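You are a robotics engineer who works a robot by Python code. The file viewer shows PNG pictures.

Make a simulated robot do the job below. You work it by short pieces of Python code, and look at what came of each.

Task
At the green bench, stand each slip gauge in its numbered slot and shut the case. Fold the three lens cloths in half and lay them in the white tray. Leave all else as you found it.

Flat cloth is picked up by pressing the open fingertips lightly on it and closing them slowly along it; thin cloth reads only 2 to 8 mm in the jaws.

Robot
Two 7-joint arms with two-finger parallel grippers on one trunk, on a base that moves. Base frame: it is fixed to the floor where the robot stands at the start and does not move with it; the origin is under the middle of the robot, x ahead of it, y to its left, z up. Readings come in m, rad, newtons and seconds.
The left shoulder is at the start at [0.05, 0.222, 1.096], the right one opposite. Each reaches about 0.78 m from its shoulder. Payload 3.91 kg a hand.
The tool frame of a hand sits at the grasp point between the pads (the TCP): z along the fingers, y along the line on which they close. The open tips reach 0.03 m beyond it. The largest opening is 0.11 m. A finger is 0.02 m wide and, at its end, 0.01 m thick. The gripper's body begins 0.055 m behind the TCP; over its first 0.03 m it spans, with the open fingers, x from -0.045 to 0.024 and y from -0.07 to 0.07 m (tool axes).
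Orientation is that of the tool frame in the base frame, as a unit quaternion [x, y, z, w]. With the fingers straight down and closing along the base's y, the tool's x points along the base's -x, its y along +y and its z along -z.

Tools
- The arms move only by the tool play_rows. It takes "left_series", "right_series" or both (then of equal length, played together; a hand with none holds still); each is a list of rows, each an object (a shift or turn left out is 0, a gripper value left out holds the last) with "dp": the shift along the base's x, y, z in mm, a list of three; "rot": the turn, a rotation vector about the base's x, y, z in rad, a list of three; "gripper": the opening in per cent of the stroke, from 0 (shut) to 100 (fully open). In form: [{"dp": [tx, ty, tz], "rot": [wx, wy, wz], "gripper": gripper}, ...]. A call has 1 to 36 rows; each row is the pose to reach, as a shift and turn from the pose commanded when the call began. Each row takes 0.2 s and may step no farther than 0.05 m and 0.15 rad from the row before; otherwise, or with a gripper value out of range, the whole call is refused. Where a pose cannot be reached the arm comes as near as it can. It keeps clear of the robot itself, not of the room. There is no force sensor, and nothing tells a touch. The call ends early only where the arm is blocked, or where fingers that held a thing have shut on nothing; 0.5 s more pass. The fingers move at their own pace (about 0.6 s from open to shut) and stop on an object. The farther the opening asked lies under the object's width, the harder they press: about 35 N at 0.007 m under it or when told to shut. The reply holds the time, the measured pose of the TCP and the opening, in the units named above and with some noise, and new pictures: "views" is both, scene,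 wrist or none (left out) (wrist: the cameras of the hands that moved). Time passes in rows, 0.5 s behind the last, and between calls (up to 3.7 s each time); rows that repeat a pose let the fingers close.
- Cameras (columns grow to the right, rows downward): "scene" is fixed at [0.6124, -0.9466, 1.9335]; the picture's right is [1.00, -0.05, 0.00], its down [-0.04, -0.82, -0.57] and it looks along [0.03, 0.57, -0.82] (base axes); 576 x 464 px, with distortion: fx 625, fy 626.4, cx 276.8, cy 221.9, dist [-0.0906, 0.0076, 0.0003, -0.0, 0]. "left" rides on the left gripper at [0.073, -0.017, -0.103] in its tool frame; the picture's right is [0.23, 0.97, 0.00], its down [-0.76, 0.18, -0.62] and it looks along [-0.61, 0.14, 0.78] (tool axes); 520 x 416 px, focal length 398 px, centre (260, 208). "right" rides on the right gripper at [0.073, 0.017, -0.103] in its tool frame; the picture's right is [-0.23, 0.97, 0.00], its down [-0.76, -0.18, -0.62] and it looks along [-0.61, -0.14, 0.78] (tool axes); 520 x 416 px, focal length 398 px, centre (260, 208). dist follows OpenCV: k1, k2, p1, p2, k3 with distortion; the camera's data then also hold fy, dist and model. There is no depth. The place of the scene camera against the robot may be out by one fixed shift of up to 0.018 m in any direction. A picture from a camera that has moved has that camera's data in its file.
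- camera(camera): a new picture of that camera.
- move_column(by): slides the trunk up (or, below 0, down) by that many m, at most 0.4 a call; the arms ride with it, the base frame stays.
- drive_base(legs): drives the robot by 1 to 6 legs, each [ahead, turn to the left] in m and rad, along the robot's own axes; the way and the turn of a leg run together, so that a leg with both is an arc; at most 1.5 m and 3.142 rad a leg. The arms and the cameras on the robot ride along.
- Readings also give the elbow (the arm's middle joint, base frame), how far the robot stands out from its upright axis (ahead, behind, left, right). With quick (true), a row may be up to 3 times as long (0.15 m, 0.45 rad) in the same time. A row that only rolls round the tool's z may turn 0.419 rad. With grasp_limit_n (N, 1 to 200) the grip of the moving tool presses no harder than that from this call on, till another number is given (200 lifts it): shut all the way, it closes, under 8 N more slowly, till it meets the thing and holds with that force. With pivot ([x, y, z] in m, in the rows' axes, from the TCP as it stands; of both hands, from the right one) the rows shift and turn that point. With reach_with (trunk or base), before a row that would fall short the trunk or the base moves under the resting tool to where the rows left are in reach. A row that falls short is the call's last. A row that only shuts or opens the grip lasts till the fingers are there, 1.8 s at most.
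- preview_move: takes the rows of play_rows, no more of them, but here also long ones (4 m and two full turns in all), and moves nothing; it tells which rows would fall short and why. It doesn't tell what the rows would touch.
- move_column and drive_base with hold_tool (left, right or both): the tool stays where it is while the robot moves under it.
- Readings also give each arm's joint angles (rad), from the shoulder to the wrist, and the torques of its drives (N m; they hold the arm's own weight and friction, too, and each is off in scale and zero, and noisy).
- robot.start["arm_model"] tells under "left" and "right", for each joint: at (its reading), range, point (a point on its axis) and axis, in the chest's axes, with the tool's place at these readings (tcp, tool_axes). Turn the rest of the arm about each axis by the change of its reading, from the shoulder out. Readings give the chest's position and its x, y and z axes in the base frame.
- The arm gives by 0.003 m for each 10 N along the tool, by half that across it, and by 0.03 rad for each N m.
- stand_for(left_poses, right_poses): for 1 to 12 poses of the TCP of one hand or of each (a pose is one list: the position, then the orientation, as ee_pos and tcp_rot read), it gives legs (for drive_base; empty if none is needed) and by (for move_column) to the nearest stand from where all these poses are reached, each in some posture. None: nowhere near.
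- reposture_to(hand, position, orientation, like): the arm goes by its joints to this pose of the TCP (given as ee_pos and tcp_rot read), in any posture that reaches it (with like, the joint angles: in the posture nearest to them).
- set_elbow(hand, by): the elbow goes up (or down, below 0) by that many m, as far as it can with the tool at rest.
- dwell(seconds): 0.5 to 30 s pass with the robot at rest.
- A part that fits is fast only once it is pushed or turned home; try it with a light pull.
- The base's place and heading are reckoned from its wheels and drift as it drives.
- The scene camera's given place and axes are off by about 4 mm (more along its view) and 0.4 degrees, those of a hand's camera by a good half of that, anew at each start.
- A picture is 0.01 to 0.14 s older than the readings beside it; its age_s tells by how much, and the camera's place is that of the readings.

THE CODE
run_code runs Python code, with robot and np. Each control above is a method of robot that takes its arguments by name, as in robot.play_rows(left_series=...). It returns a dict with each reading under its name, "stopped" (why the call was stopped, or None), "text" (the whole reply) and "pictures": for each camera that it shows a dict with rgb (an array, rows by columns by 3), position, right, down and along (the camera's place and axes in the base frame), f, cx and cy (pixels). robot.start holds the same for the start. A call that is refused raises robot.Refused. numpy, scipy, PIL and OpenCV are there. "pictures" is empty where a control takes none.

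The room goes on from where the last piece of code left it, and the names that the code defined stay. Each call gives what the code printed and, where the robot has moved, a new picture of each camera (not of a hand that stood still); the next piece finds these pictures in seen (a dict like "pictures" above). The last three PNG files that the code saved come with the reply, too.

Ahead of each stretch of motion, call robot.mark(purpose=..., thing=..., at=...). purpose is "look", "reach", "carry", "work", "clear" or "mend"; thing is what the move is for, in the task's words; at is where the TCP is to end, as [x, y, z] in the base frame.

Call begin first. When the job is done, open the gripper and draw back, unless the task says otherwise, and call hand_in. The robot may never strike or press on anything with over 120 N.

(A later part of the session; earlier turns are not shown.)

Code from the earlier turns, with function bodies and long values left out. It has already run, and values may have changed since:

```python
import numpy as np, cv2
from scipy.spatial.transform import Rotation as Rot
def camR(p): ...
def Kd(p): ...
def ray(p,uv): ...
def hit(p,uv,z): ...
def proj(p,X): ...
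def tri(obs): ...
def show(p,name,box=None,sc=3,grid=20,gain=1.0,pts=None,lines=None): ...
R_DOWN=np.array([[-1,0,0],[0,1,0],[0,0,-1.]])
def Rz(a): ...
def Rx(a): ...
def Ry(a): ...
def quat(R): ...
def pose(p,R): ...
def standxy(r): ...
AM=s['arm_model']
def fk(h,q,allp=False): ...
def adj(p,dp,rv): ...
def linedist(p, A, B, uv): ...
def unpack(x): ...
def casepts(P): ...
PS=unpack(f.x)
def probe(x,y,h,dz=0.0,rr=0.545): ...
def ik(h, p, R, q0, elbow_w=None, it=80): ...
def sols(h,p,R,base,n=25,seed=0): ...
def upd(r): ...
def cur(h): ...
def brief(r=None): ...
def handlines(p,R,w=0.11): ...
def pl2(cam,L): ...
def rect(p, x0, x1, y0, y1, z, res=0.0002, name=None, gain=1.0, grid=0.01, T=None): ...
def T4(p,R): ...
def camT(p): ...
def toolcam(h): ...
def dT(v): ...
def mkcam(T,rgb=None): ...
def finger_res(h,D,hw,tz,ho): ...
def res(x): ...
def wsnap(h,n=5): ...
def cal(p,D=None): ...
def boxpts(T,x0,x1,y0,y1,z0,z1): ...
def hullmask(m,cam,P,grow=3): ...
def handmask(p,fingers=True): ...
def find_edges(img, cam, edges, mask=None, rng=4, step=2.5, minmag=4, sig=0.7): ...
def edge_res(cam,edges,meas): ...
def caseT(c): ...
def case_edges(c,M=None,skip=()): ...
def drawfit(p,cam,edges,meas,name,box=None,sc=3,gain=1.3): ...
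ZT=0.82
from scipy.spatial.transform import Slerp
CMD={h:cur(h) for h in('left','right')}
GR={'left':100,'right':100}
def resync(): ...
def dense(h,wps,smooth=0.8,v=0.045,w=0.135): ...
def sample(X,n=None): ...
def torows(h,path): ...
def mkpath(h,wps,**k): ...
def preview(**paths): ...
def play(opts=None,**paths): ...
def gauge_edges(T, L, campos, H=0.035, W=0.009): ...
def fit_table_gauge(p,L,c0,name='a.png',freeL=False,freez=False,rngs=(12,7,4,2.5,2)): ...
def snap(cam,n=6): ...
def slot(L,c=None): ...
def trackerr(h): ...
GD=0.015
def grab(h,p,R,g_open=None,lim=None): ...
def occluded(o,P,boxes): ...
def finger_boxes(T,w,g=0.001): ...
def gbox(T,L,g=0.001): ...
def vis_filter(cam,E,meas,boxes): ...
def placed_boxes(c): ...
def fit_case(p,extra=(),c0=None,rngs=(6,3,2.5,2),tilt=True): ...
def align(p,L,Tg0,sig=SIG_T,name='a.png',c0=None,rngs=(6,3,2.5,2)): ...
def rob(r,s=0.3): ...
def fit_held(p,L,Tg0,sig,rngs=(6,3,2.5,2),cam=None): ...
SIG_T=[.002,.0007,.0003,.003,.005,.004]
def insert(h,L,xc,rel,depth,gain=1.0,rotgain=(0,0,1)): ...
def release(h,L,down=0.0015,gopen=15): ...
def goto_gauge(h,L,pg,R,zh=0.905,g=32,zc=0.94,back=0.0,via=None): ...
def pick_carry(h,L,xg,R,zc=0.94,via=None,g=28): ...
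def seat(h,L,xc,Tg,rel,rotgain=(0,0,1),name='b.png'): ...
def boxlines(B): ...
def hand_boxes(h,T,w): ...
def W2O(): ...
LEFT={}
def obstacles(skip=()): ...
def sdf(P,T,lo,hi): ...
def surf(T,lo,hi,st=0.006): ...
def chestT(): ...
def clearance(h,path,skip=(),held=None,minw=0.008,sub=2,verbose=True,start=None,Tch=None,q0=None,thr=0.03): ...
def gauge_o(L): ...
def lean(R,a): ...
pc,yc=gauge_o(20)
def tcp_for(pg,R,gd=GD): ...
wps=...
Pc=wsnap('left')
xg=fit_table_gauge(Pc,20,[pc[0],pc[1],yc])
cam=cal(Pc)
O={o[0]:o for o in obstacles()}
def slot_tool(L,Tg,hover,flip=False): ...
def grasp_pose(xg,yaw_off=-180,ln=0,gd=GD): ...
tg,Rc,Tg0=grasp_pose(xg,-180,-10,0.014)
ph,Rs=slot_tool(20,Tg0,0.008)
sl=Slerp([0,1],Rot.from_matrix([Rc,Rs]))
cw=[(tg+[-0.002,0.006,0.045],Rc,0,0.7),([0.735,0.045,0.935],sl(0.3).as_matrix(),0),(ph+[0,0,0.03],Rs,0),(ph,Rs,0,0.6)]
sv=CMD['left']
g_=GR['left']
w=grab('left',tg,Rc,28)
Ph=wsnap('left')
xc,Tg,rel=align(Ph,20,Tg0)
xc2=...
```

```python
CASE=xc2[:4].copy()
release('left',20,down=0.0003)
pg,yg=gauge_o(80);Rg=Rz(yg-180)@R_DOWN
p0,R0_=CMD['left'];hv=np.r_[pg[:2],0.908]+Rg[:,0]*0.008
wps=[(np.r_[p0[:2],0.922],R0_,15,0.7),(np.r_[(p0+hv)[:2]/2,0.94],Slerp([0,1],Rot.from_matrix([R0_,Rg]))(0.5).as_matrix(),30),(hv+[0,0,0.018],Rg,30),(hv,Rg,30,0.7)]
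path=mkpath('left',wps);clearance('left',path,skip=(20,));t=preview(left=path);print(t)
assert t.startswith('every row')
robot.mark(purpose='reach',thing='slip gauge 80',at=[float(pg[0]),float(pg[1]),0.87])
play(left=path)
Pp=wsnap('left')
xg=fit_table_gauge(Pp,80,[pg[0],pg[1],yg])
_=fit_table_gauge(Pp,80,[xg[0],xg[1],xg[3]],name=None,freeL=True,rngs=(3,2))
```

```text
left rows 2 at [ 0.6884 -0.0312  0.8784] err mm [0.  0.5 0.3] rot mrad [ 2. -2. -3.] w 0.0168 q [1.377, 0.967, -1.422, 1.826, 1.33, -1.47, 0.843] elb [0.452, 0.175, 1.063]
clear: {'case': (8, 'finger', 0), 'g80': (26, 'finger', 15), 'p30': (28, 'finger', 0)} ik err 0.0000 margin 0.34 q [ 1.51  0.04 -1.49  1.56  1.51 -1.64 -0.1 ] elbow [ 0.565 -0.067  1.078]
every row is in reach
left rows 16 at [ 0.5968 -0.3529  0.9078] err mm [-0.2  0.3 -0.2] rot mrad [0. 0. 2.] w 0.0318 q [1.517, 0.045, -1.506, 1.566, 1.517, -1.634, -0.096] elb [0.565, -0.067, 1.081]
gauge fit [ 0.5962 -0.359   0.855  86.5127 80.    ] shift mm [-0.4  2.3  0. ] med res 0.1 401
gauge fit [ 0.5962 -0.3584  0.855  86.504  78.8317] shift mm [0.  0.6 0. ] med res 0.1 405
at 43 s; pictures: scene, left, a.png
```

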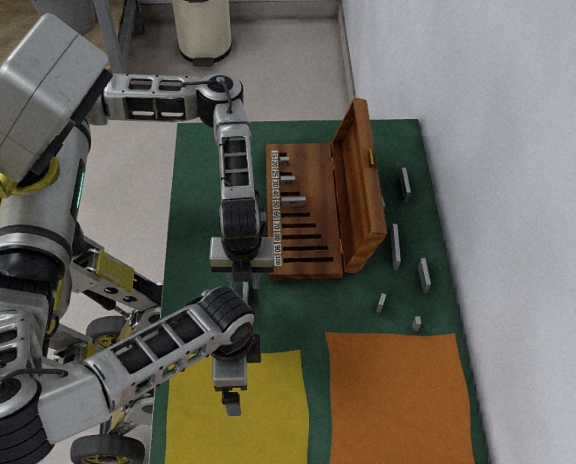

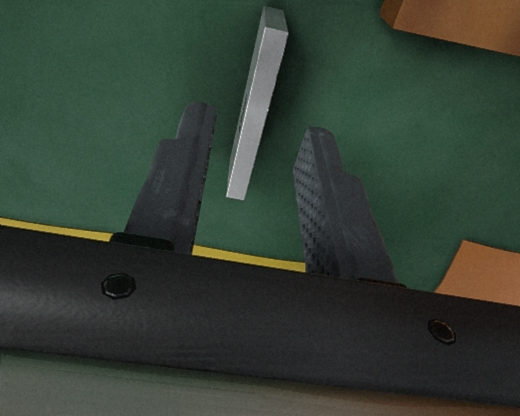

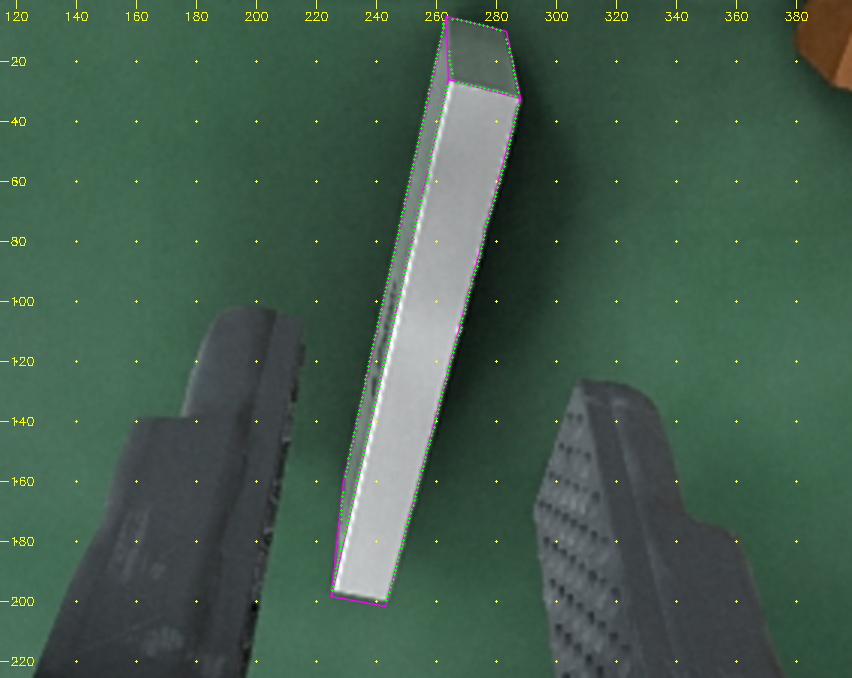

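```python
def do_carry(h,L,cw,Tg0,flip=False,sig=None,c0=None,rngs=(6,3,2.5,2),auto=True):
    robot.mark(purpose='carry',thing='slip gauge %d'%L,at=slot_tool(L,Tg0,-0.0155,flip)[0].tolist())
    path=mkpath(h,cw); t=preview(**{h:path}); assert t.startswith('every row'),t
    play(**{h:path})
    Ph=wsnap(h);xc,Tg,rel=align(Ph,L,Tg0,sig or SIG_T,c0=c0,rngs=rngs)
    out=dict(Ph=Ph,xc=xc,Tg=Tg,rel=rel)
    if auto and np.abs(rel[:2,3]).max()<0.003 and np.abs(Rot.from_matrix(rel[:3,:3]).as_rotvec()).max()<0.02: out['xc2'],out['Pi']=seat(h,L,xc,Tg,rel)
    return out
def precheck(h,tg,Rg,cw,L,Tg0,g=28):
    sv=CMD[h];g_=GR[h]
    b,q=clearance(h,[(tg,Rg,g)],skip=(L,),sub=4,minw=0.008)
    CMD[h]=(tg,Rg);GR[h]=0
    try: b2,_=clearance(h,mkpath(h,cw),skip=(L,),held=(L,Tg0),q0=q)
    finally: CMD[h]=sv;GR[h]=g_
    return min(min(v[0] for k,v in b.items()),min(v[0] for k,v in b2.items() if k!='bench'))
xg[1]-=0.0008
tg,Rg,Tg0=grasp_pose(xg)
ph,Rs=slot_tool(80,Tg0,0.008);sl=Slerp([0,1],Rot.from_matrix([Rg,Rs]))
cw=[(tg+[0,0,0.05],Rg,0,0.7),(np.r_[(tg+ph)[:2]/2,0.937],sl(0.55).as_matrix(),0),(ph+[0,0,0.03],Rs,0),(ph,Rs,0,0.6)]
assert precheck('left',tg,Rg,cw,80,Tg0)>0.005
w=grab('left',tg,Rg,28); assert 0.005<w<0.0105
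o=do_carry('left',80,cw,Tg0)
```

```text
clear: {'bench': (20, 'finger', 0)} ik err 0.0000 margin 0.39 q [ 1.46  0.02 -1.56  1.54  1.46 -1.57 -0.11] elbow [ 0.563 -0.073  1.062]
clear: {'case': (8, 'held', 15), 'bench': (5, 'held', 0)} ik err 0.0000 margin 0.32 q [ 1.5   0.31 -1.48  1.35  1.49 -1.62  1.02] elbow [0.557 0.012 1.077]
left rows 4 at [ 0.5962 -0.3602  0.8695] err mm [-0.2 -0.1 -0.5] rot mrad [ 3. -0. -1.] w 0.0084 q [1.45, 0.021, -1.559, 1.534, 1.45, -1.578, -0.11] elb [0.563, -0.074, 1.06]
left rows 16 at [ 0.7178 -0.227   0.9003] err mm [-0.1  0.6 -0.5] rot mrad [ 4. -4. -0.] w 0.0084 q [1.494, 0.311, -1.471, 1.356, 1.477, -1.63, 1.026] elb [0.557, 0.012, 1.075]
case fit [ 0.6794 -0.1425  0.8426 -1.4345  0.0026  0.0002] shift [ 0.   0.1 -0.2] med 0.1 612
held fit mm [-0.18  0.12 -0.01] deg [-0.26  0.03  0.01] med 0.12 300
gauge bottom in slot frame mm [0.09 0.72 7.62] rot deg [ 0.05 -0.21  0.02]
left rows 5 at [ 0.7181 -0.2282  0.8777] err mm [ 0.3  0.1 -0.3] rot mrad [ 2. -4. -2.] w 0.0084 q [1.454, 0.307, -1.487, 1.347, 1.447, -1.593, 1.021] elb [0.556, 0.011, 1.064]
dtorque [-0.5 -0.9 -0.2 -0.4 -0.   0.  -0. ]
case fit [ 0.6795 -0.1425  0.8425 -1.4121  0.0024 -0.    ] shift [ 0.1  0.  -0.2] med 0.12 643
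bottom (as held before) mm [  0.4  -0.6 -14.8]
at 49 s; pictures: scene, left, a.png, b.png
```

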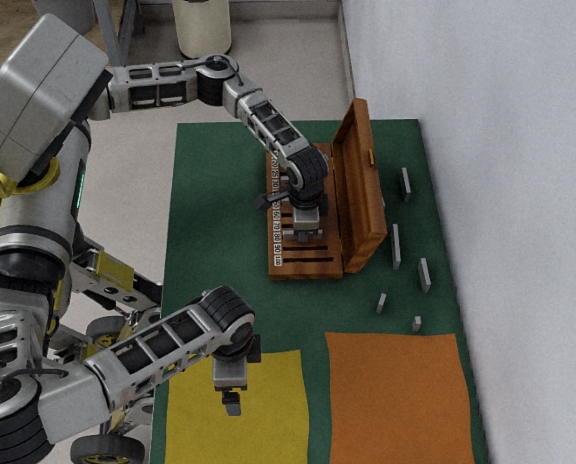

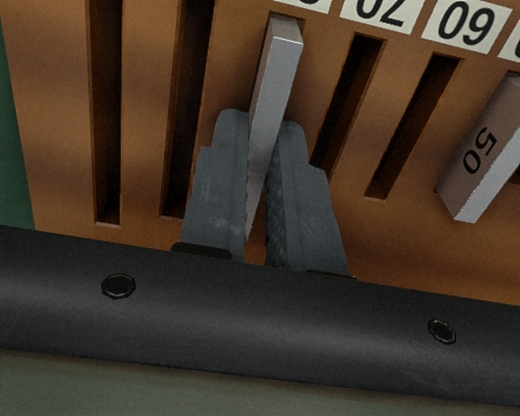

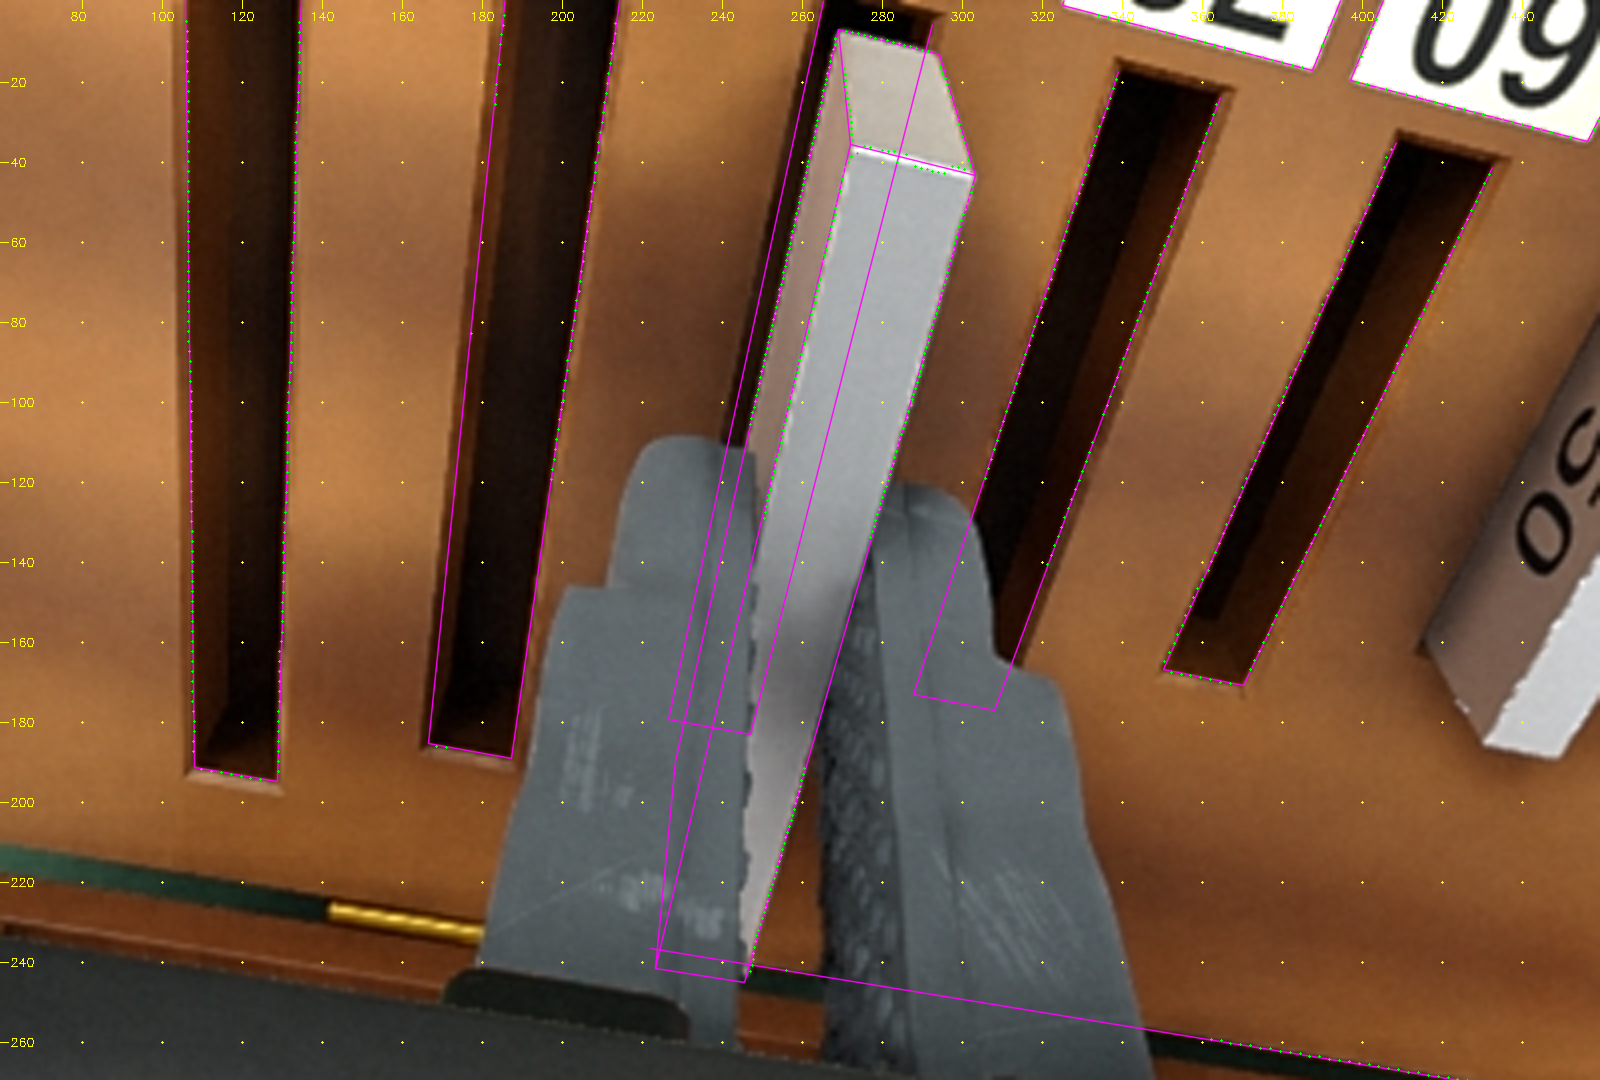

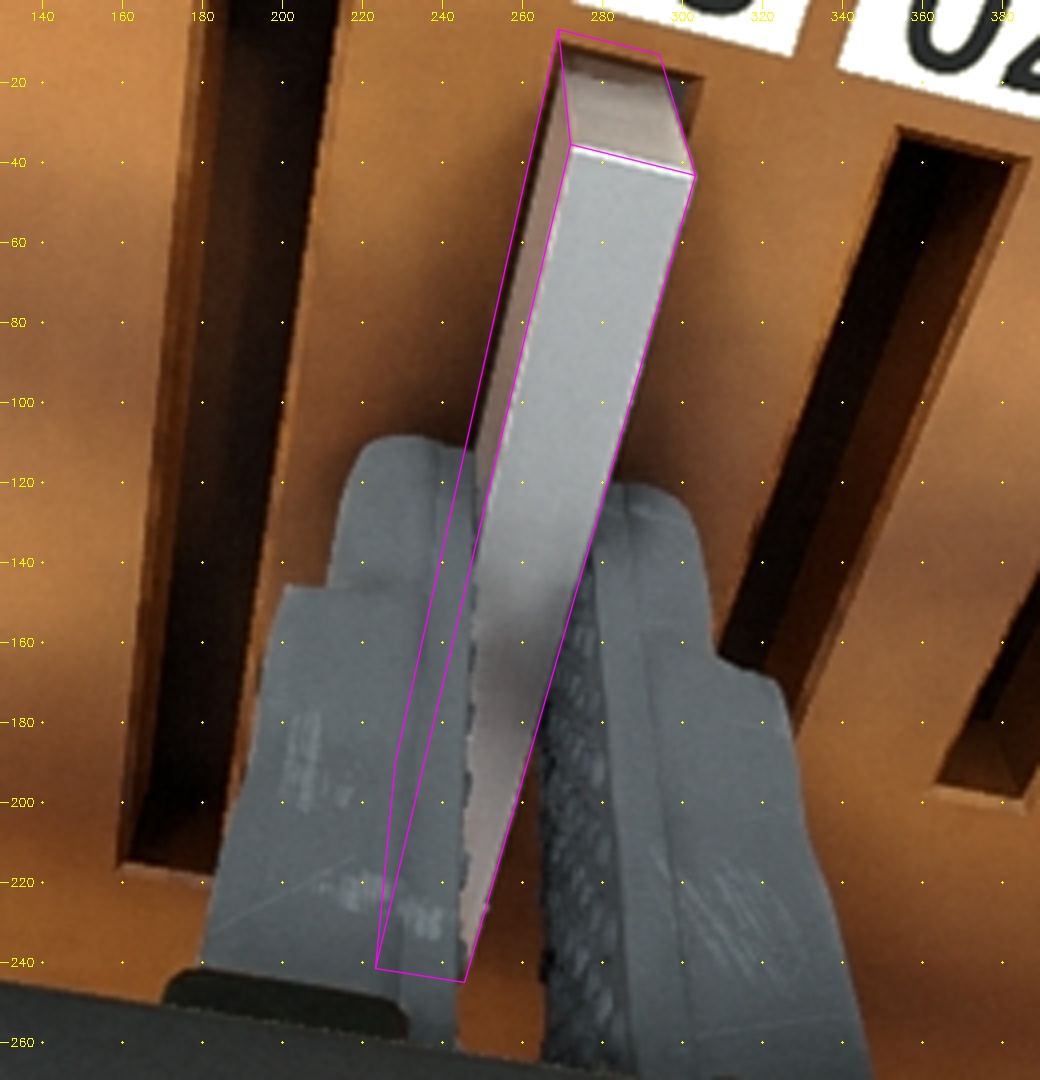

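```python
CASE=o['xc2'][:4].copy()
def follow(h,q,poses,Tch,n=8):
    Ti=np.linalg.inv(Tch);out=[];p0,R0_=fk(h,q);lo,hi=np.array(AM[h]['range']).T
    for p,R in poses:
        M=Ti@T4(p,R);sl=Slerp([0,1],Rot.from_matrix([R0_,M[:3,:3]]));mg=9;we=0
        for t in np.arange(1,n+1)/n:
            q,e=ik(h,p0*(1-t)+M[:3,3]*t,sl(t).as_matrix(),q,it=20);mg=min(mg,np.minimum(q-lo,hi-q).min());we=max(we,e)
        p0,R0_=M[:3,3],M[:3,:3];out.append((q.copy(),we,mg,(Tch@np.r_[fk(h,q,True)[2][3],1])[:3]))
    return out
def gp(L,ln=0,tip=0,pos=None,yaw=None,gd=GD):
    if pos is None: pos,yaw=gauge_o(L)
    Rg=Rz(yaw-180)@Rx(tip);R=lean(Rg@R_DOWN,ln);top=np.r_[pos[:2],ZT]+Rg[:,2]*.035;p=top+R[:,2]*(gd-.03)
    return p,R,np.linalg.inv(T4(p,R))@T4(top,Rg)
for bx,by,hd in[(0.2145,-0.278,-40),(0.2145,-0.278,-48),(0.24,-0.30,-36)]:
    Tch=T4([bx,by,1.0957],Rz(hd));q=np.array([1.5,1.2,-1.45,2.0,1.5,-1.6,1.2]);print('----',bx,by,hd,'shoulder',(Tch@[.05,.222,0,1])[:2])
    for L,kw in[(25,{}),(15,dict(ln=-15)),(60,dict(tip=5)),(70,dict(tip=5)),(90,dict(tip=-12)),(100,dict(tip=-18,pos=np.array([.894,-.118]),yaw=90)),(40,dict(ln=-20,tip=-12,pos=np.array([.877,0.001]),yaw=90))]:
        p,R,Tg_=gp(L,**kw);ph,Rs=slot_tool(L,Tg_,0.0)
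        r_=follow('left',q,[(p,R),(ph,Rs)],Tch);q=r_[-1][0]
        print(L,R[:,2].round(2),*['| err %.3f mg %.2f q %s elb %s'%(a[1],a[2],a[0].round(2),a[3].round(2)) for a in r_])
```

```text
---- 0.2145 -0.278 -40 shoulder [ 0.3955 -0.1401]
25 [ 0.  0. -1.] | err 0.000 mg 0.43 q [ 1.47  0.72 -1.51  1.04  1.51 -1.53 -0.99] elb [ 0.69 -0.15  1.07] | err 0.000 mg 0.35 q [ 1.42  2.02 -1.52  2.17  1.58 -1.46  0.82] elb [0.49 0.14 1.11]
15 [-0.02 -0.26 -0.97] | err 0.000 mg 0.25 q [ 1.48  0.4  -1.43  0.28  1.68 -1.39 -1.09] elb [ 0.67 -0.24  1.07] | err 0.000 mg 0.23 q [ 1.38  2.32 -1.58  2.28  1.41 -1.17  0.69] elb [0.4  0.16 1.13]
60 [ 0.09  0.   -1.  ] | err 0.000 mg 0.30 q [ 1.47  0.63 -1.44  0.55  1.42 -1.46 -0.95] elb [ 0.69 -0.18  1.07] | err 0.000 mg 0.37 q [ 1.35  1.64 -1.4   2.14  1.55 -1.51  1.18] elb [0.59 0.09 1.1 ]
70 [ 0.09 -0.   -1.  ] | err 0.000 mg 0.48 q [ 1.37  1.22 -1.4   0.92  1.49 -1.44 -1.19] elb [ 0.66 -0.01  1.08] | err 0.000 mg 0.40 q [ 1.35  1.54 -1.39  2.11  1.54 -1.54  1.24] elb [0.61 0.07 1.09]
90 [-0.21  0.02 -0.98] | err 0.000 mg 0.29 q [ 1.45  0.71 -1.43  0.48  1.55 -1.72 -1.19] elb [ 0.69 -0.15  1.07] | err 0.000 mg 0.32 q [ 1.36  1.34 -1.38  2.01  1.52 -1.58  1.35] elb [0.65 0.02 1.08]
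100 [-0.31 -0.   -0.95] | err 0.000 mg 0.20 q [ 1.41  1.   -1.42  0.54  1.59 -1.81 -1.33] elb [ 0.68 -0.07  1.07] | err 0.000 mg 0.25 q [ 1.37  1.24 -1.38  1.95  1.51 -1.6   1.38] elb [ 0.66 -0.    1.08]
40 [-0.2  -0.34 -0.92] | err 0.000 mg 0.33 q [ 1.29  1.36 -1.43  0.59  1.98 -1.68 -1.61] elb [0.64 0.03 1.08] | err 0.000 mg 0.07 q [ 1.04  2.01 -1.29  2.44  1.2  -1.14  1.27] elb [0.5  0.13 1.16]
---- 0.2145 -0.278 -48 shoulder [ 0.4129 -0.1666]
25 [ 0.  0. -1.] | err 0.000 mg 0.43 q [ 1.45  0.98 -1.51  1.23  1.52 -1.52 -0.92] elb [ 0.71 -0.14  1.08] | err 0.000 mg 0.29 q [ 1.41  2.27 -1.55  2.2   1.59 -1.42  0.74] elb [0.48 0.12 1.12]
15 [-0.02 -0.26 -0.97] | err 0.000 mg 0.36 q [ 1.45  0.81 -1.48  0.76  1.71 -1.34 -0.88] elb [ 0.71 -0.19  1.07] | err 0.000 mg 0.00 q [ 1.13  2.56 -1.6   2.29  1.52 -0.9   0.59] elb [0.4  0.11 1.2 ]
60 [ 0.09  0.   -1.  ] | err 0.000 mg 0.19 q [ 1.28  0.92 -1.1   0.85  1.22 -1.56 -0.85] elb [ 0.71 -0.16  1.05] | err 0.000 mg 0.29 q [ 0.92  1.95 -1.13  2.22  1.65 -1.3   1.13] elb [0.58 0.07 1.16]
70 [ 0.09 -0.   -1.  ] | err 0.000 mg 0.41 q [ 0.98  1.46 -1.02  1.04  1.5  -1.43 -1.18] elb [ 0.66 -0.01  1.08] | err 0.000 mg 0.32 q [ 0.91  1.84 -1.07  2.2   1.62 -1.36  1.21] elb [0.6  0.06 1.14]
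90 [-0.21  0.02 -0.98] | err 0.000 mg 0.20 q [ 1.22  1.01 -1.01  0.79  1.35 -1.81 -1.08] elb [ 0.7  -0.13  1.05] | err 0.000 mg 0.22 q [ 0.87  1.59 -0.93  2.12  1.55 -1.51  1.34] elb [0.64 0.02 1.1 ]
100 [-0.31 -0.   -0.95] | err 0.000 mg 0.14 q [ 1.06  1.25 -0.92  0.75  1.44 -1.87 -1.27] elb [ 0.69 -0.06  1.05] | err 0.000 mg 0.22 q [ 0.85  1.46 -0.85  2.06  1.51 -1.6   1.39] elb [ 0.66 -0.    1.07]
40 [-0.2  -0.34 -0.92] | err 0.000 mg 0.39 q [ 0.94  1.59 -1.27  0.67  2.16 -1.62 -1.66] elb [0.64 0.02 1.09] | err 0.000 mg 0.02 q [ 0.37  2.44 -1.13  2.49  1.16 -0.52  1.5 ] elb [0.52 0.02 1.3 ]
---- 0.24 -0.3 -36 shoulder [ 0.4109 -0.1498]
25 [ 0.  0. -1.] | err 0.000 mg 0.42 q [ 1.47  0.71 -1.52  1.17  1.51 -1.53 -0.92] elb [ 0.71 -0.14  1.07] | err 0.000 mg 0.30 q [ 1.42  2.02 -1.52  2.21  1.57 -1.46  0.8 ] elb [0.49 0.14 1.11]
15 [-0.02 -0.26 -0.97] | err 0.000 mg 0.36 q [ 1.45  0.52 -1.45  0.65  1.66 -1.36 -0.9 ] elb [ 0.7  -0.2   1.07] | err 0.000 mg 0.20 q [ 1.38  2.33 -1.58  2.32  1.41 -1.16  0.64] elb [0.4  0.15 1.13]
60 [ 0.09  0.   -1.  ] | err 0.000 mg 0.25 q [ 1.45  0.68 -1.45  0.78  1.41 -1.48 -0.84] elb [ 0.71 -0.15  1.07] | err 0.000 mg 0.30 q [ 1.35  1.63 -1.4   2.21  1.55 -1.52  1.18] elb [0.59 0.09 1.1 ]
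70 [ 0.09 -0.   -1.  ] | err 0.000 mg 0.42 q [ 1.37  1.23 -1.4   1.04  1.49 -1.44 -1.15] elb [0.67 0.   1.08] | err 0.000 mg 0.34 q [ 1.35  1.53 -1.39  2.18  1.54 -1.54  1.26] elb [0.61 0.07 1.09]
90 [-0.21  0.02 -0.98] | err 0.000 mg 0.29 q [ 1.43  0.78 -1.42  0.73  1.57 -1.72 -1.07] elb [ 0.71 -0.12  1.07] | err 0.000 mg 0.32 q [ 1.37  1.31 -1.39  2.09  1.52 -1.58  1.37] elb [0.65 0.02 1.08]
100 [-0.31 -0.   -0.95] | err 0.000 mg 0.21 q [ 1.39  1.05 -1.42  0.74  1.61 -1.8  -1.24] elb [ 0.69 -0.05  1.07] | err 0.000 mg 0.26 q [ 1.37  1.21 -1.39  2.03  1.51 -1.6   1.41] elb [ 0.67 -0.    1.08]
40 [-0.2  -0.34 -0.92] | err 0.000 mg 0.35 q [ 1.29  1.38 -1.43  0.73  1.98 -1.66 -1.57] elb [0.64 0.04 1.08] | err 0.000 mg 0.02 q [ 1.08  2.01 -1.32  2.5   1.19 -1.15  1.24] elb [0.5  0.13 1.15]
at 49 s; pictures: none, as the robot has not moved
```

```python
release('left',80,down=0.0005)
p0,R0_=CMD['left']
play(left=mkpath('left',[(np.r_[p0[:2],0.935],R0_,15,0.8)],smooth=0.5))
pg,yg=gauge_o(25)
robot.mark(purpose='reach',thing='slip gauge 25',at=[float(pg[0]),float(pg[1]),0.87])
r=upd(robot.drive_base(legs=[[0,-0.725]],hold_tool='left'));brief();resync()
Pt=wsnap('left');xc,(cam,Ec),mc=fit_case(Pt,rngs=(14,10,6,3,2.5,2))
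drawfit(Pt,cam,Ec,mc,'a.png',(0,0,520,300),3)
```

```text
left rows 2 at [ 0.7181 -0.2283  0.8778] err mm [0.3 0.  0.3] rot mrad [ 2. -6. -2.] w 0.0164 q [1.454, 0.305, -1.485, 1.347, 1.447, -1.593, 1.021] elb [0.556, 0.011, 1.063]
left rows 3 at [ 0.7175 -0.2281  0.9349] err mm [-0.3  0.2 -0.1] rot mrad [ 2. -4. -2.] w 0.0164 q [1.55, 0.305, -1.443, 1.351, 1.52, -1.684, 1.028] elb [0.558, 0.011, 1.093]
t 57.7 stopped None base [0.2144, -0.2787, -0.709] chest [0.2145, -0.278, 1.0949]
  left [ 0.7165 -0.2146  0.9353] eul [ 0.12  0.23 -0.23] w 0.0164 q [1.473, 1.504, -1.36, 2.087, 1.625, -1.67, 1.297] elb [0.62, 0.056, 1.095]
  right [ 0.3059 -0.7341  0.9983] eul [-40.6   -0.19   0.18] w 0.1099 q [-0.391, 2.251, 0.438, 2.058, -1.021, 1.255, -2.463] elb [0.029, -0.71, 1.267]
case fit [ 0.6776 -0.1368  0.8425 -0.6408  0.0017 -0.0002] shift [-1.9  5.7  0.1] med 0.11 584
at 58 s; pictures: scene, right, left, a.png
```

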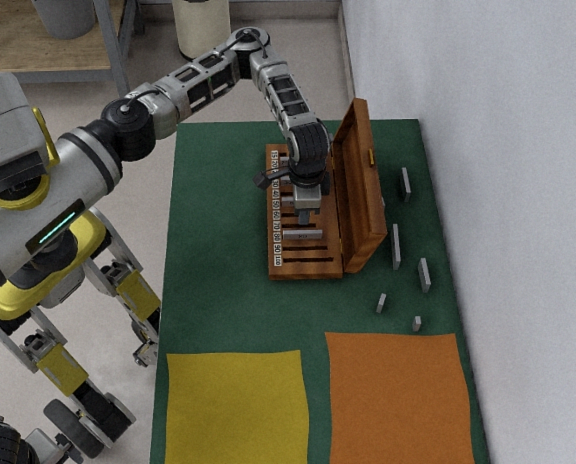

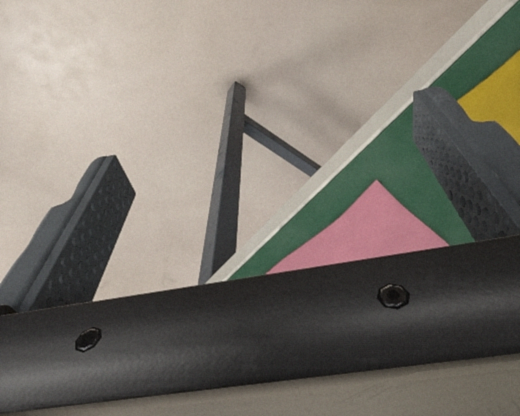

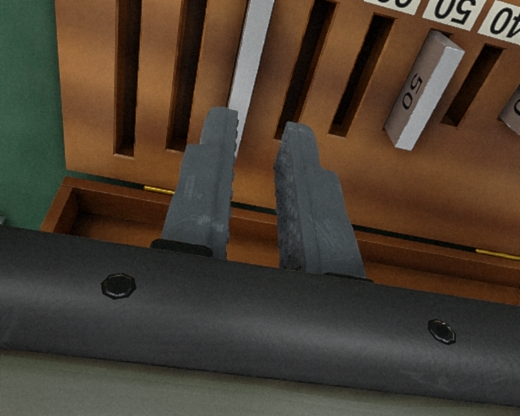

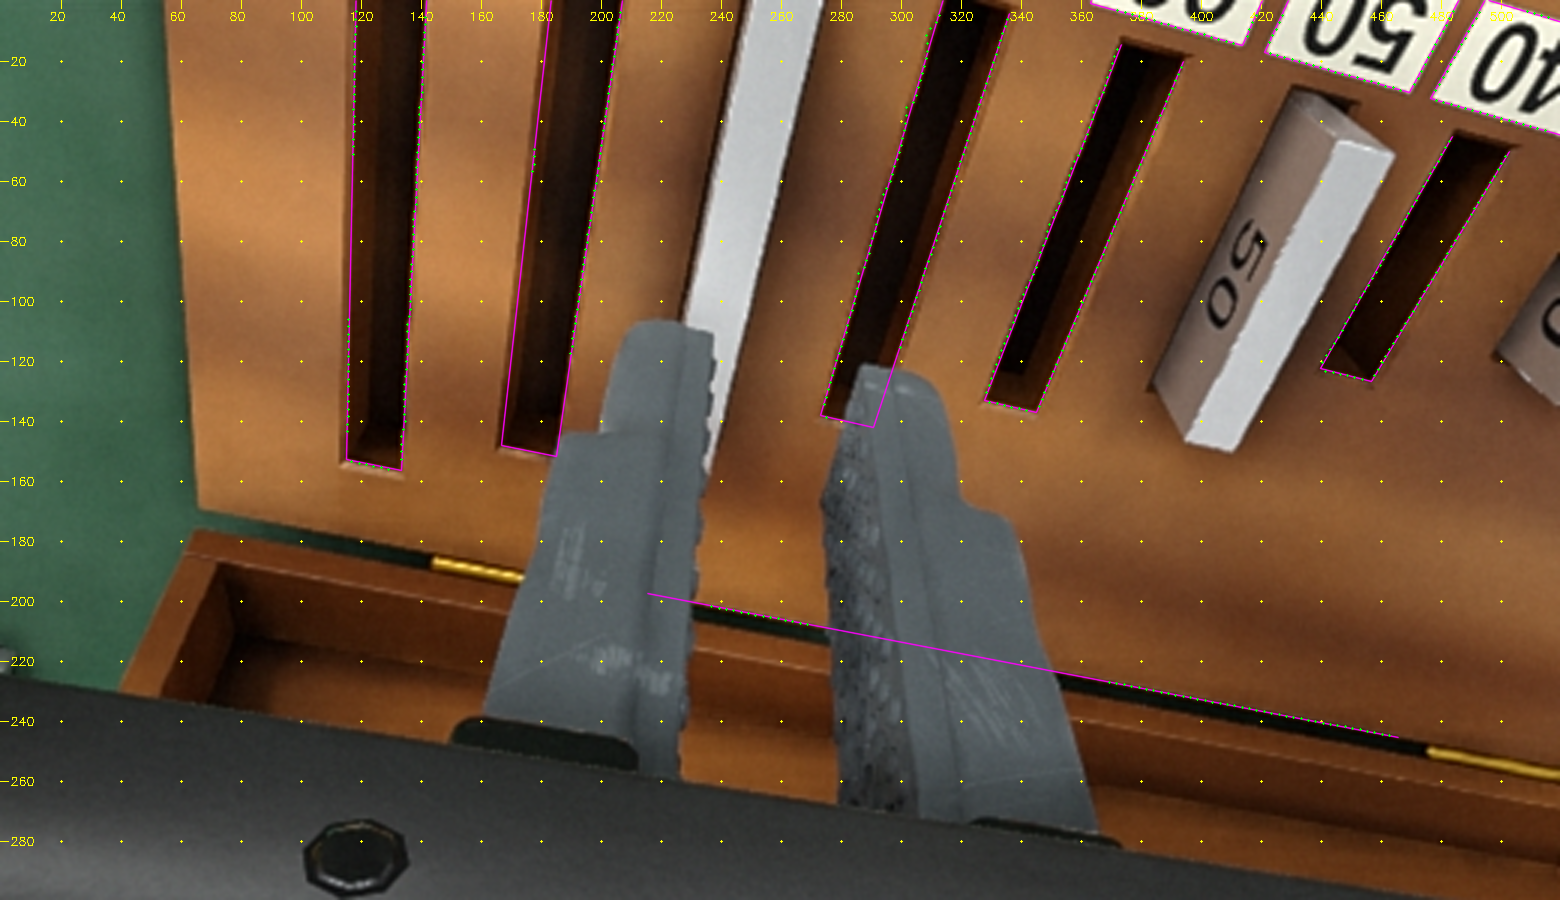

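```python
CASE=xc[:4].copy()
def gp(L,ln=0,tip=0,pos=None,yaw=None,gd=GD,off=-180,dx=0.0):
    if pos is None: pos,yaw=gauge_o(L)
    Rg=Rz(yaw+off)@Rx(tip);R=lean(Rg@R_DOWN,ln);top=np.r_[pos[:2],ZT]+Rg[:,2]*.035;p=top+R[:,2]*(gd-.03)+Rg[:,0]*dx
    return p,R,np.linalg.inv(T4(p,R))@T4(top,Rg)
def SL(Ra_,Rb_,t): return Slerp([0,1],Rot.from_matrix([Ra_,Rb_]))(t).as_matrix()
def checked_play(h,wps,skip=(),minc=0.008,held=None,**k):
    path=mkpath(h,wps,**k);b,q=clearance(h,path,skip=skip,held=held)
    t=preview(**{h:path[:36]}); assert t.startswith('every row'),t
    bad={k:v for k,v in b.items() if v[0]<minc and not(k in('case','bench') and v[2]==0 and v[0]>0.001)}
    assert not bad,bad
    play(**{h:path})
tg,Rg,Tg0=gp(25,off=0);hv=tg+[0,0,0.036]
p0,R0_=CMD['left']
wps=[([0.735,-0.375,0.94],SL(R0_,Rg,0.55),30),(hv+[-0.02,-0.012,0.018],Rg,30),(hv,Rg,30,0.7)]
checked_play('left',wps)
Pp=wsnap('left');pg,yg=gauge_o(25)
xg=fit_table_gauge(Pp,25,[pg[0],pg[1],yg])
_=fit_table_gauge(Pp,25,[xg[0],xg[1],xg[3]],name=None,freeL=True,rngs=(3,2))
```

```text
clear: {'lid': (20, 'side', 10), 'g25': (24, 'finger', 10)} ik err 0.0000 margin 0.29 q [ 1.49  0.77 -1.42  1.09  1.47 -1.63  2.17] elbow [ 0.695 -0.145  1.08 ]
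left rows 11 at [ 0.8621 -0.38    0.9061] err mm [0.  0.  0.1] rot mrad [ 3. -1. -3.] w 0.0315 q [1.492, 0.764, -1.405, 1.086, 1.466, -1.644, 2.169] elb [0.695, -0.146, 1.077]
gauge fit [ 0.8623 -0.3776  0.855  67.2892 25.    ] shift mm [ 0.2  2.4 -0. ] med res 0.26 185
gauge fit [ 0.8623 -0.3776  0.855  67.2441 24.7135] shift mm [-0. -0. -0.] med res 0.23 184
at 60 s; pictures: scene, left, a.png
```

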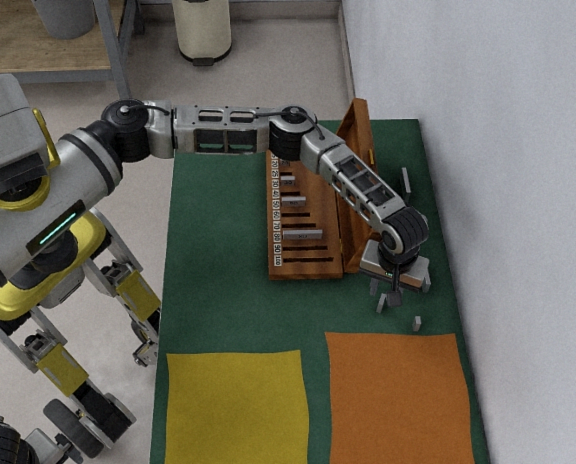

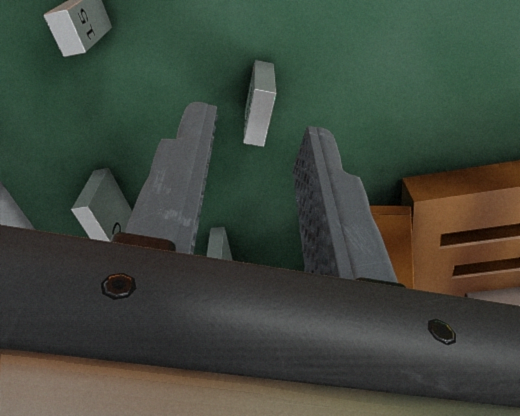

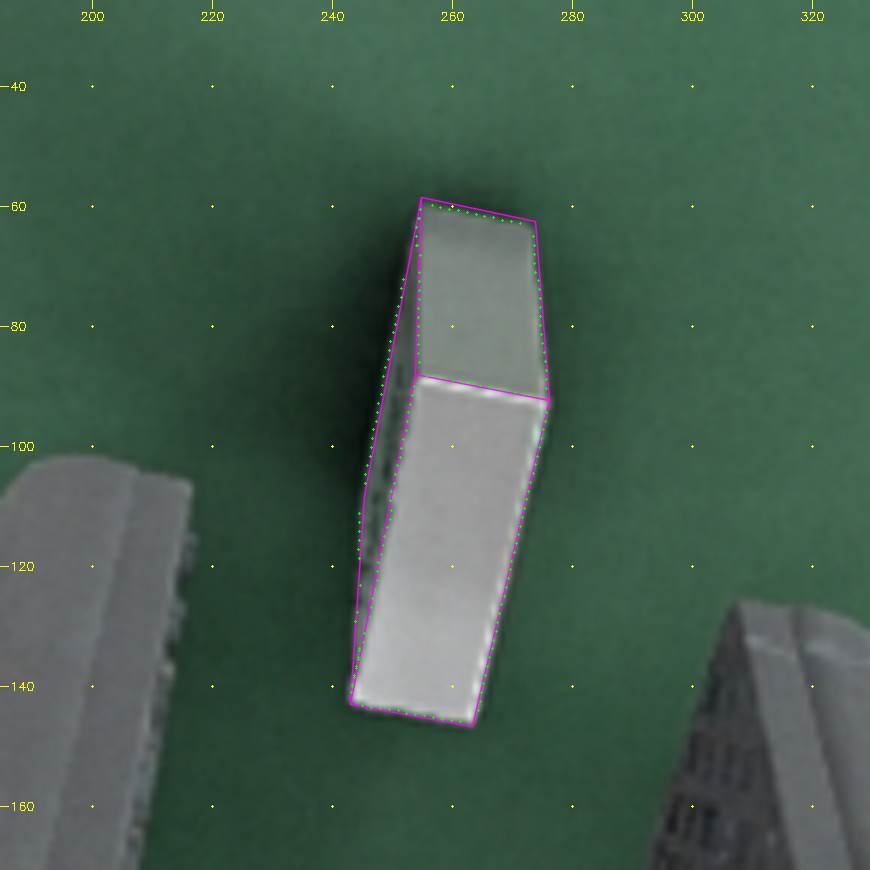

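```python
Pg25=Pp
tg,Rg,Tg0=gp(25,pos=xg[:3],yaw=xg[3],off=0);tg=tg+Rz(xg[3])[:,0]*0.001
ph,Rs=slot_tool(25,Tg0,0.008)
cw=[(tg+[-0.002,-0.004,0.05],Rg,0,0.7),([0.76,-0.385,0.94],SL(Rg,Rs,0.25),0),([0.70,-0.27,0.945],SL(Rg,Rs,0.65),0),(ph+[0,-0.01,0.035],Rs,0),(ph,Rs,0,0.6)]
assert precheck('left',tg,Rg,cw,25,Tg0)>0.005
w=grab('left',tg,Rg,28); assert 0.005<w<0.0105
o=do_carry('left',25,cw,Tg0)
```

```text
clear: {'lid': (17, 'side', 0), 'bench': (20, 'finger', 0)} ik err 0.0000 margin 0.38 q [ 1.43  0.77 -1.42  1.09  1.45 -1.57  2.19] elbow [ 0.694 -0.142  1.062]
clear: {'case': (8, 'held', 14), 'lid': (17, 'side', 0), 'bench': (5, 'held', 0), 'p50': (27, 'held', 11), 'p30': (13, 'finger', 14), 'p20': (13, 'finger', 14)} ik err 0.0000 margin 0.27 q [ 1.45  2.07 -1.5   2.18  1.6  -1.5   0.81] elbow [0.481 0.144 1.109]
left rows 4 at [ 0.8624 -0.3768  0.8701] err mm [-0.2 -0.1  0.1] rot mrad [ 4.  1. -5.] w 0.008 q [1.428, 0.77, -1.431, 1.084, 1.459, -1.562, 2.187] elb [0.694, -0.143, 1.066]
left rows 15 at [ 0.6917 -0.0532  0.9005] err mm [ 0.2 -0.2 -0. ] rot mrad [ 2. -4. -3.] w 0.008 q [1.447, 2.066, -1.515, 2.178, 1.585, -1.492, 0.81] elb [0.481, 0.144, 1.112]
  (picture changed while standing: [0, 0, 0, 554] )
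case fit [ 0.6773 -0.1369  0.8426 -0.6033  0.0029  0.0003] shift [-0.3 -0.   0.1] med 0.11 508
held fit mm [-0.59  0.09  0.02] deg [-0.03  0.22 -0.02] med 0.17 107
gauge bottom in slot frame mm [-0.02 -0.05  7.81] rot deg [ 0.24  0.08 -0.19]
left rows 4 at [ 0.6914 -0.0528  0.878 ] err mm [-0.1  0.1  0.5] rot mrad [ 2. -2. -6.] w 0.008 q [1.421, 2.058, -1.581, 2.173, 1.545, -1.412, 0.815] elb [0.484, 0.143, 1.114]
dtorque [-0.3 -0.1 -0.3  0.2 -0.   0.2  0. ]
case fit [ 0.6773 -0.1369  0.8426 -0.6319  0.0036  0.0003] shift [-0.  0.  0.] med 0.12 575
bottom (as held before) mm [ -0.3   0.4 -14.7]
at 67 s; pictures: scene, left, a.png, b.png
```

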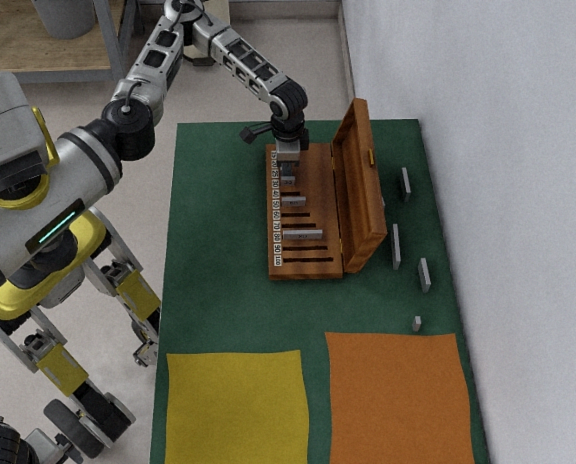

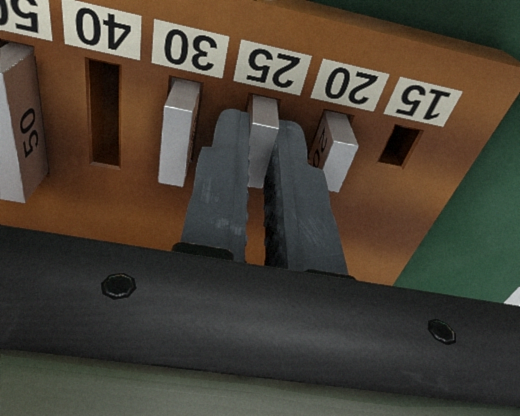

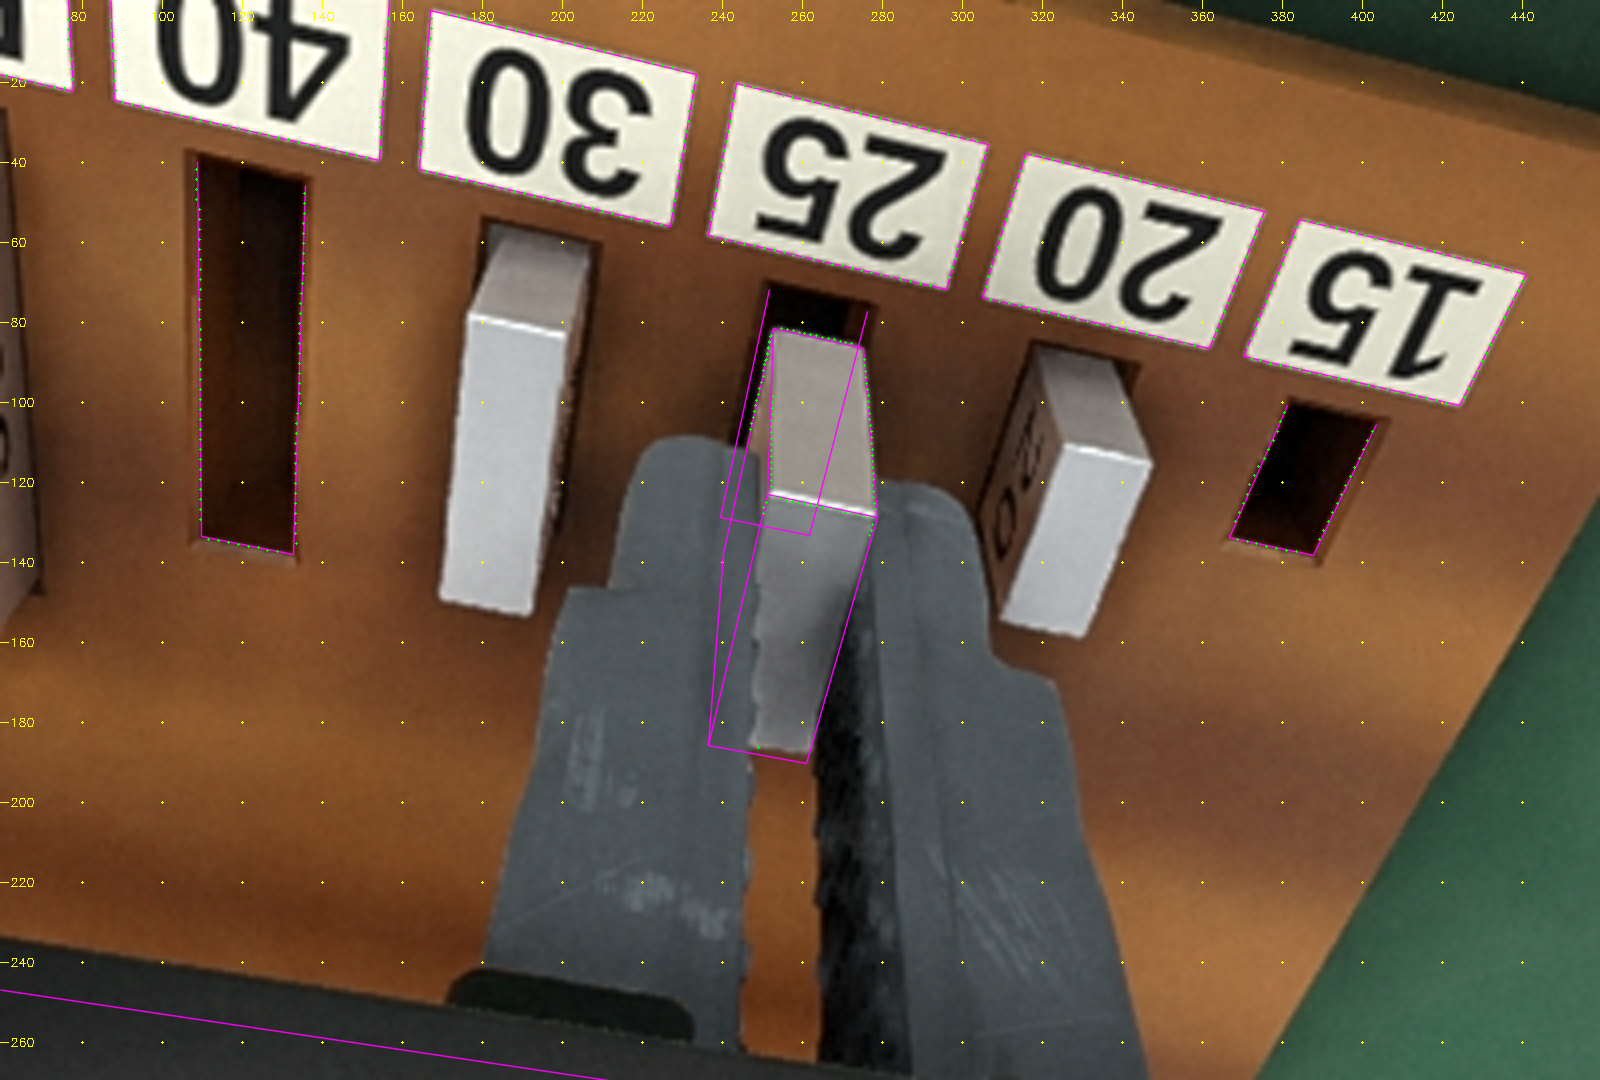

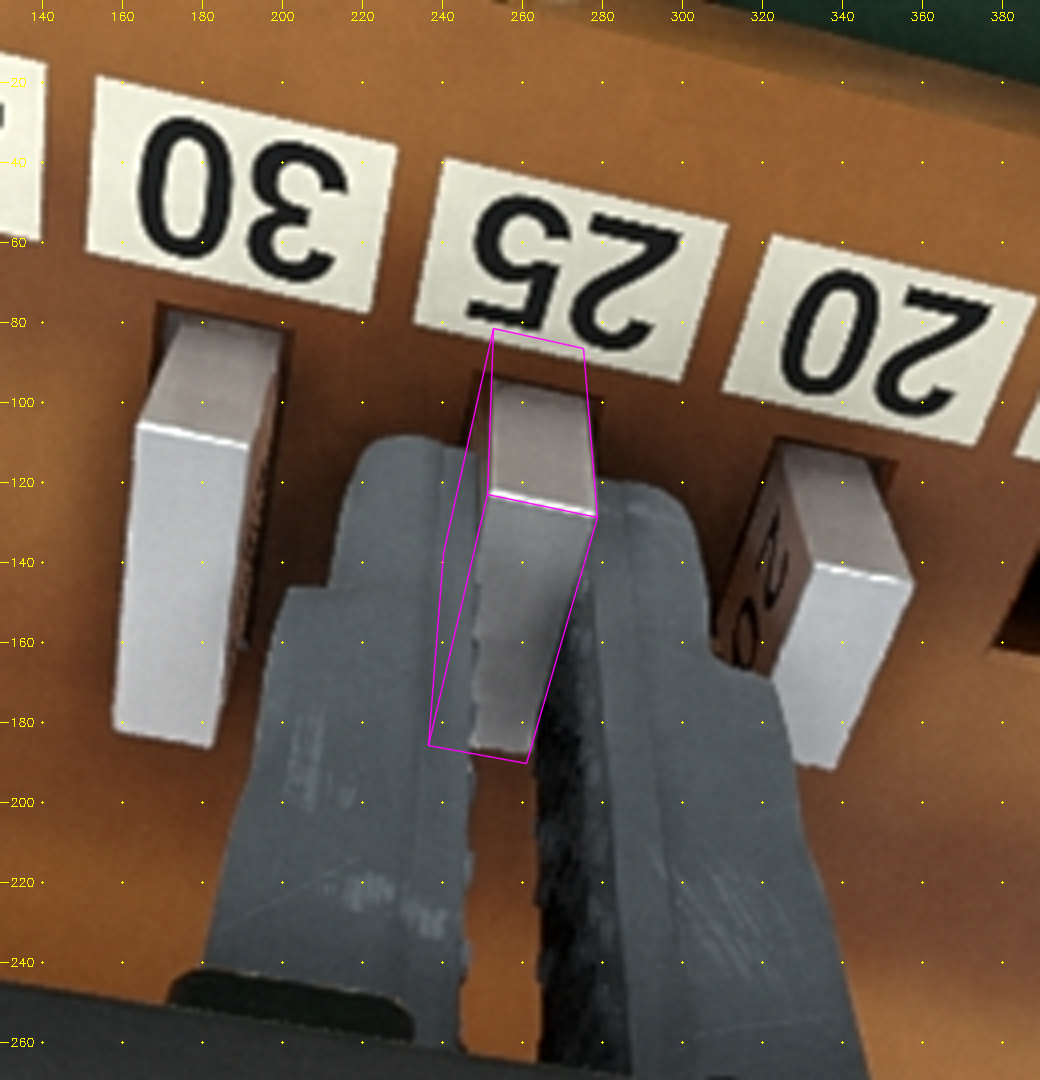

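```python
CASE=o['xc2'][:4].copy()
def setgauge(L,x): LEFT[L]=np.linalg.inv(W2O())@T4([x[0],x[1],ZT+.035],Rz(x[3]))
for L in(15,60):
    pg,yg=gauge_o(L);x=fit_table_gauge(Pg25,L,[pg[0],pg[1]+0.002,yg],name='c%d.png'%L,rngs=(8,5,3,2))
    if np.linalg.norm(x[:2]-pg[:2])<0.006 and abs(x[3]-yg)<12: setgauge(L,x)
release('left',25,down=0.0005)
tg,Rg,Tg0=gp(15,off=0,ln=15,gd=0.014);hv=tg+[0,0,0.036];print(tg,Rg[:,2])
p0,R0_=CMD['left']
wps=[(np.r_[p0[:2],0.922],R0_,15,0.7),([0.70,-0.25,0.945],SL(R0_,Rg,0.35),30),([0.765,-0.40,0.94],SL(R0_,Rg,0.7),30),(hv+[-0.025,0.003,0.018],Rg,30),(hv,Rg,30,0.7)]
robot.mark(purpose='reach',thing='slip gauge 15',at=tg.tolist())
checked_play('left',wps,skip=(25,),minc=0.004)
Pp=wsnap('left');pg,yg=gauge_o(15)
xg=fit_table_gauge(Pp,15,[pg[0],pg[1],yg])
_=fit_table_gauge(Pp,15,[xg[0],xg[1],xg[3]],name=None,freeL=True,rngs=(3,2))
```

```text
gauge fit [ 0.9244 -0.4241  0.855  88.9943 15.    ] shift mm [-0.3  1.3 -0. ] med res 0.3 143
gauge fit [ 0.9571 -0.3188  0.855  90.9582 60.    ] shift mm [-0.4  0.6 -0. ] med res 0.18 120
left rows 2 at [ 0.6914 -0.0528  0.8768] err mm [-0.1  0.1 -0.2] rot mrad [ 2. -2.  4.] w 0.0171 q [1.419, 2.056, -1.585, 2.173, 1.543, -1.408, 0.826] elb [0.484, 0.143, 1.114]
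[ 0.9245 -0.42    0.8705] [-0.0045 -0.2588 -0.9659]
clear: {'case': (9, 'finger', 0), 'g15': (23, 'finger', 15), 'p30': (5, 'finger', 0), 'p20': (5, 'finger', 0)} ik err 0.0000 margin 0.32 q [ 1.5   0.56 -1.36  0.53  1.6  -1.45  2.22] elbow [ 0.688 -0.206  1.082]
left rows 16 at [ 0.924  -0.4207  0.9062] err mm [-0.5 -0.7 -0.3] rot mrad [-6.  1. -4.] w 0.0336 q [1.511, 0.56, -1.379, 0.532, 1.62, -1.449, 2.217] elb [0.688, -0.206, 1.082]
gauge fit [ 0.9252 -0.4243  0.855  88.8992 15.    ] shift mm [ 0.8 -0.2 -0. ] med res 0.28 116
gauge fit [ 0.9252 -0.4243  0.855  88.7435 14.8119] shift mm [ 0. -0.  0.] med res 0.27 117
at 71 s; pictures: scene, left, c15.png, c60.png, a.png
```

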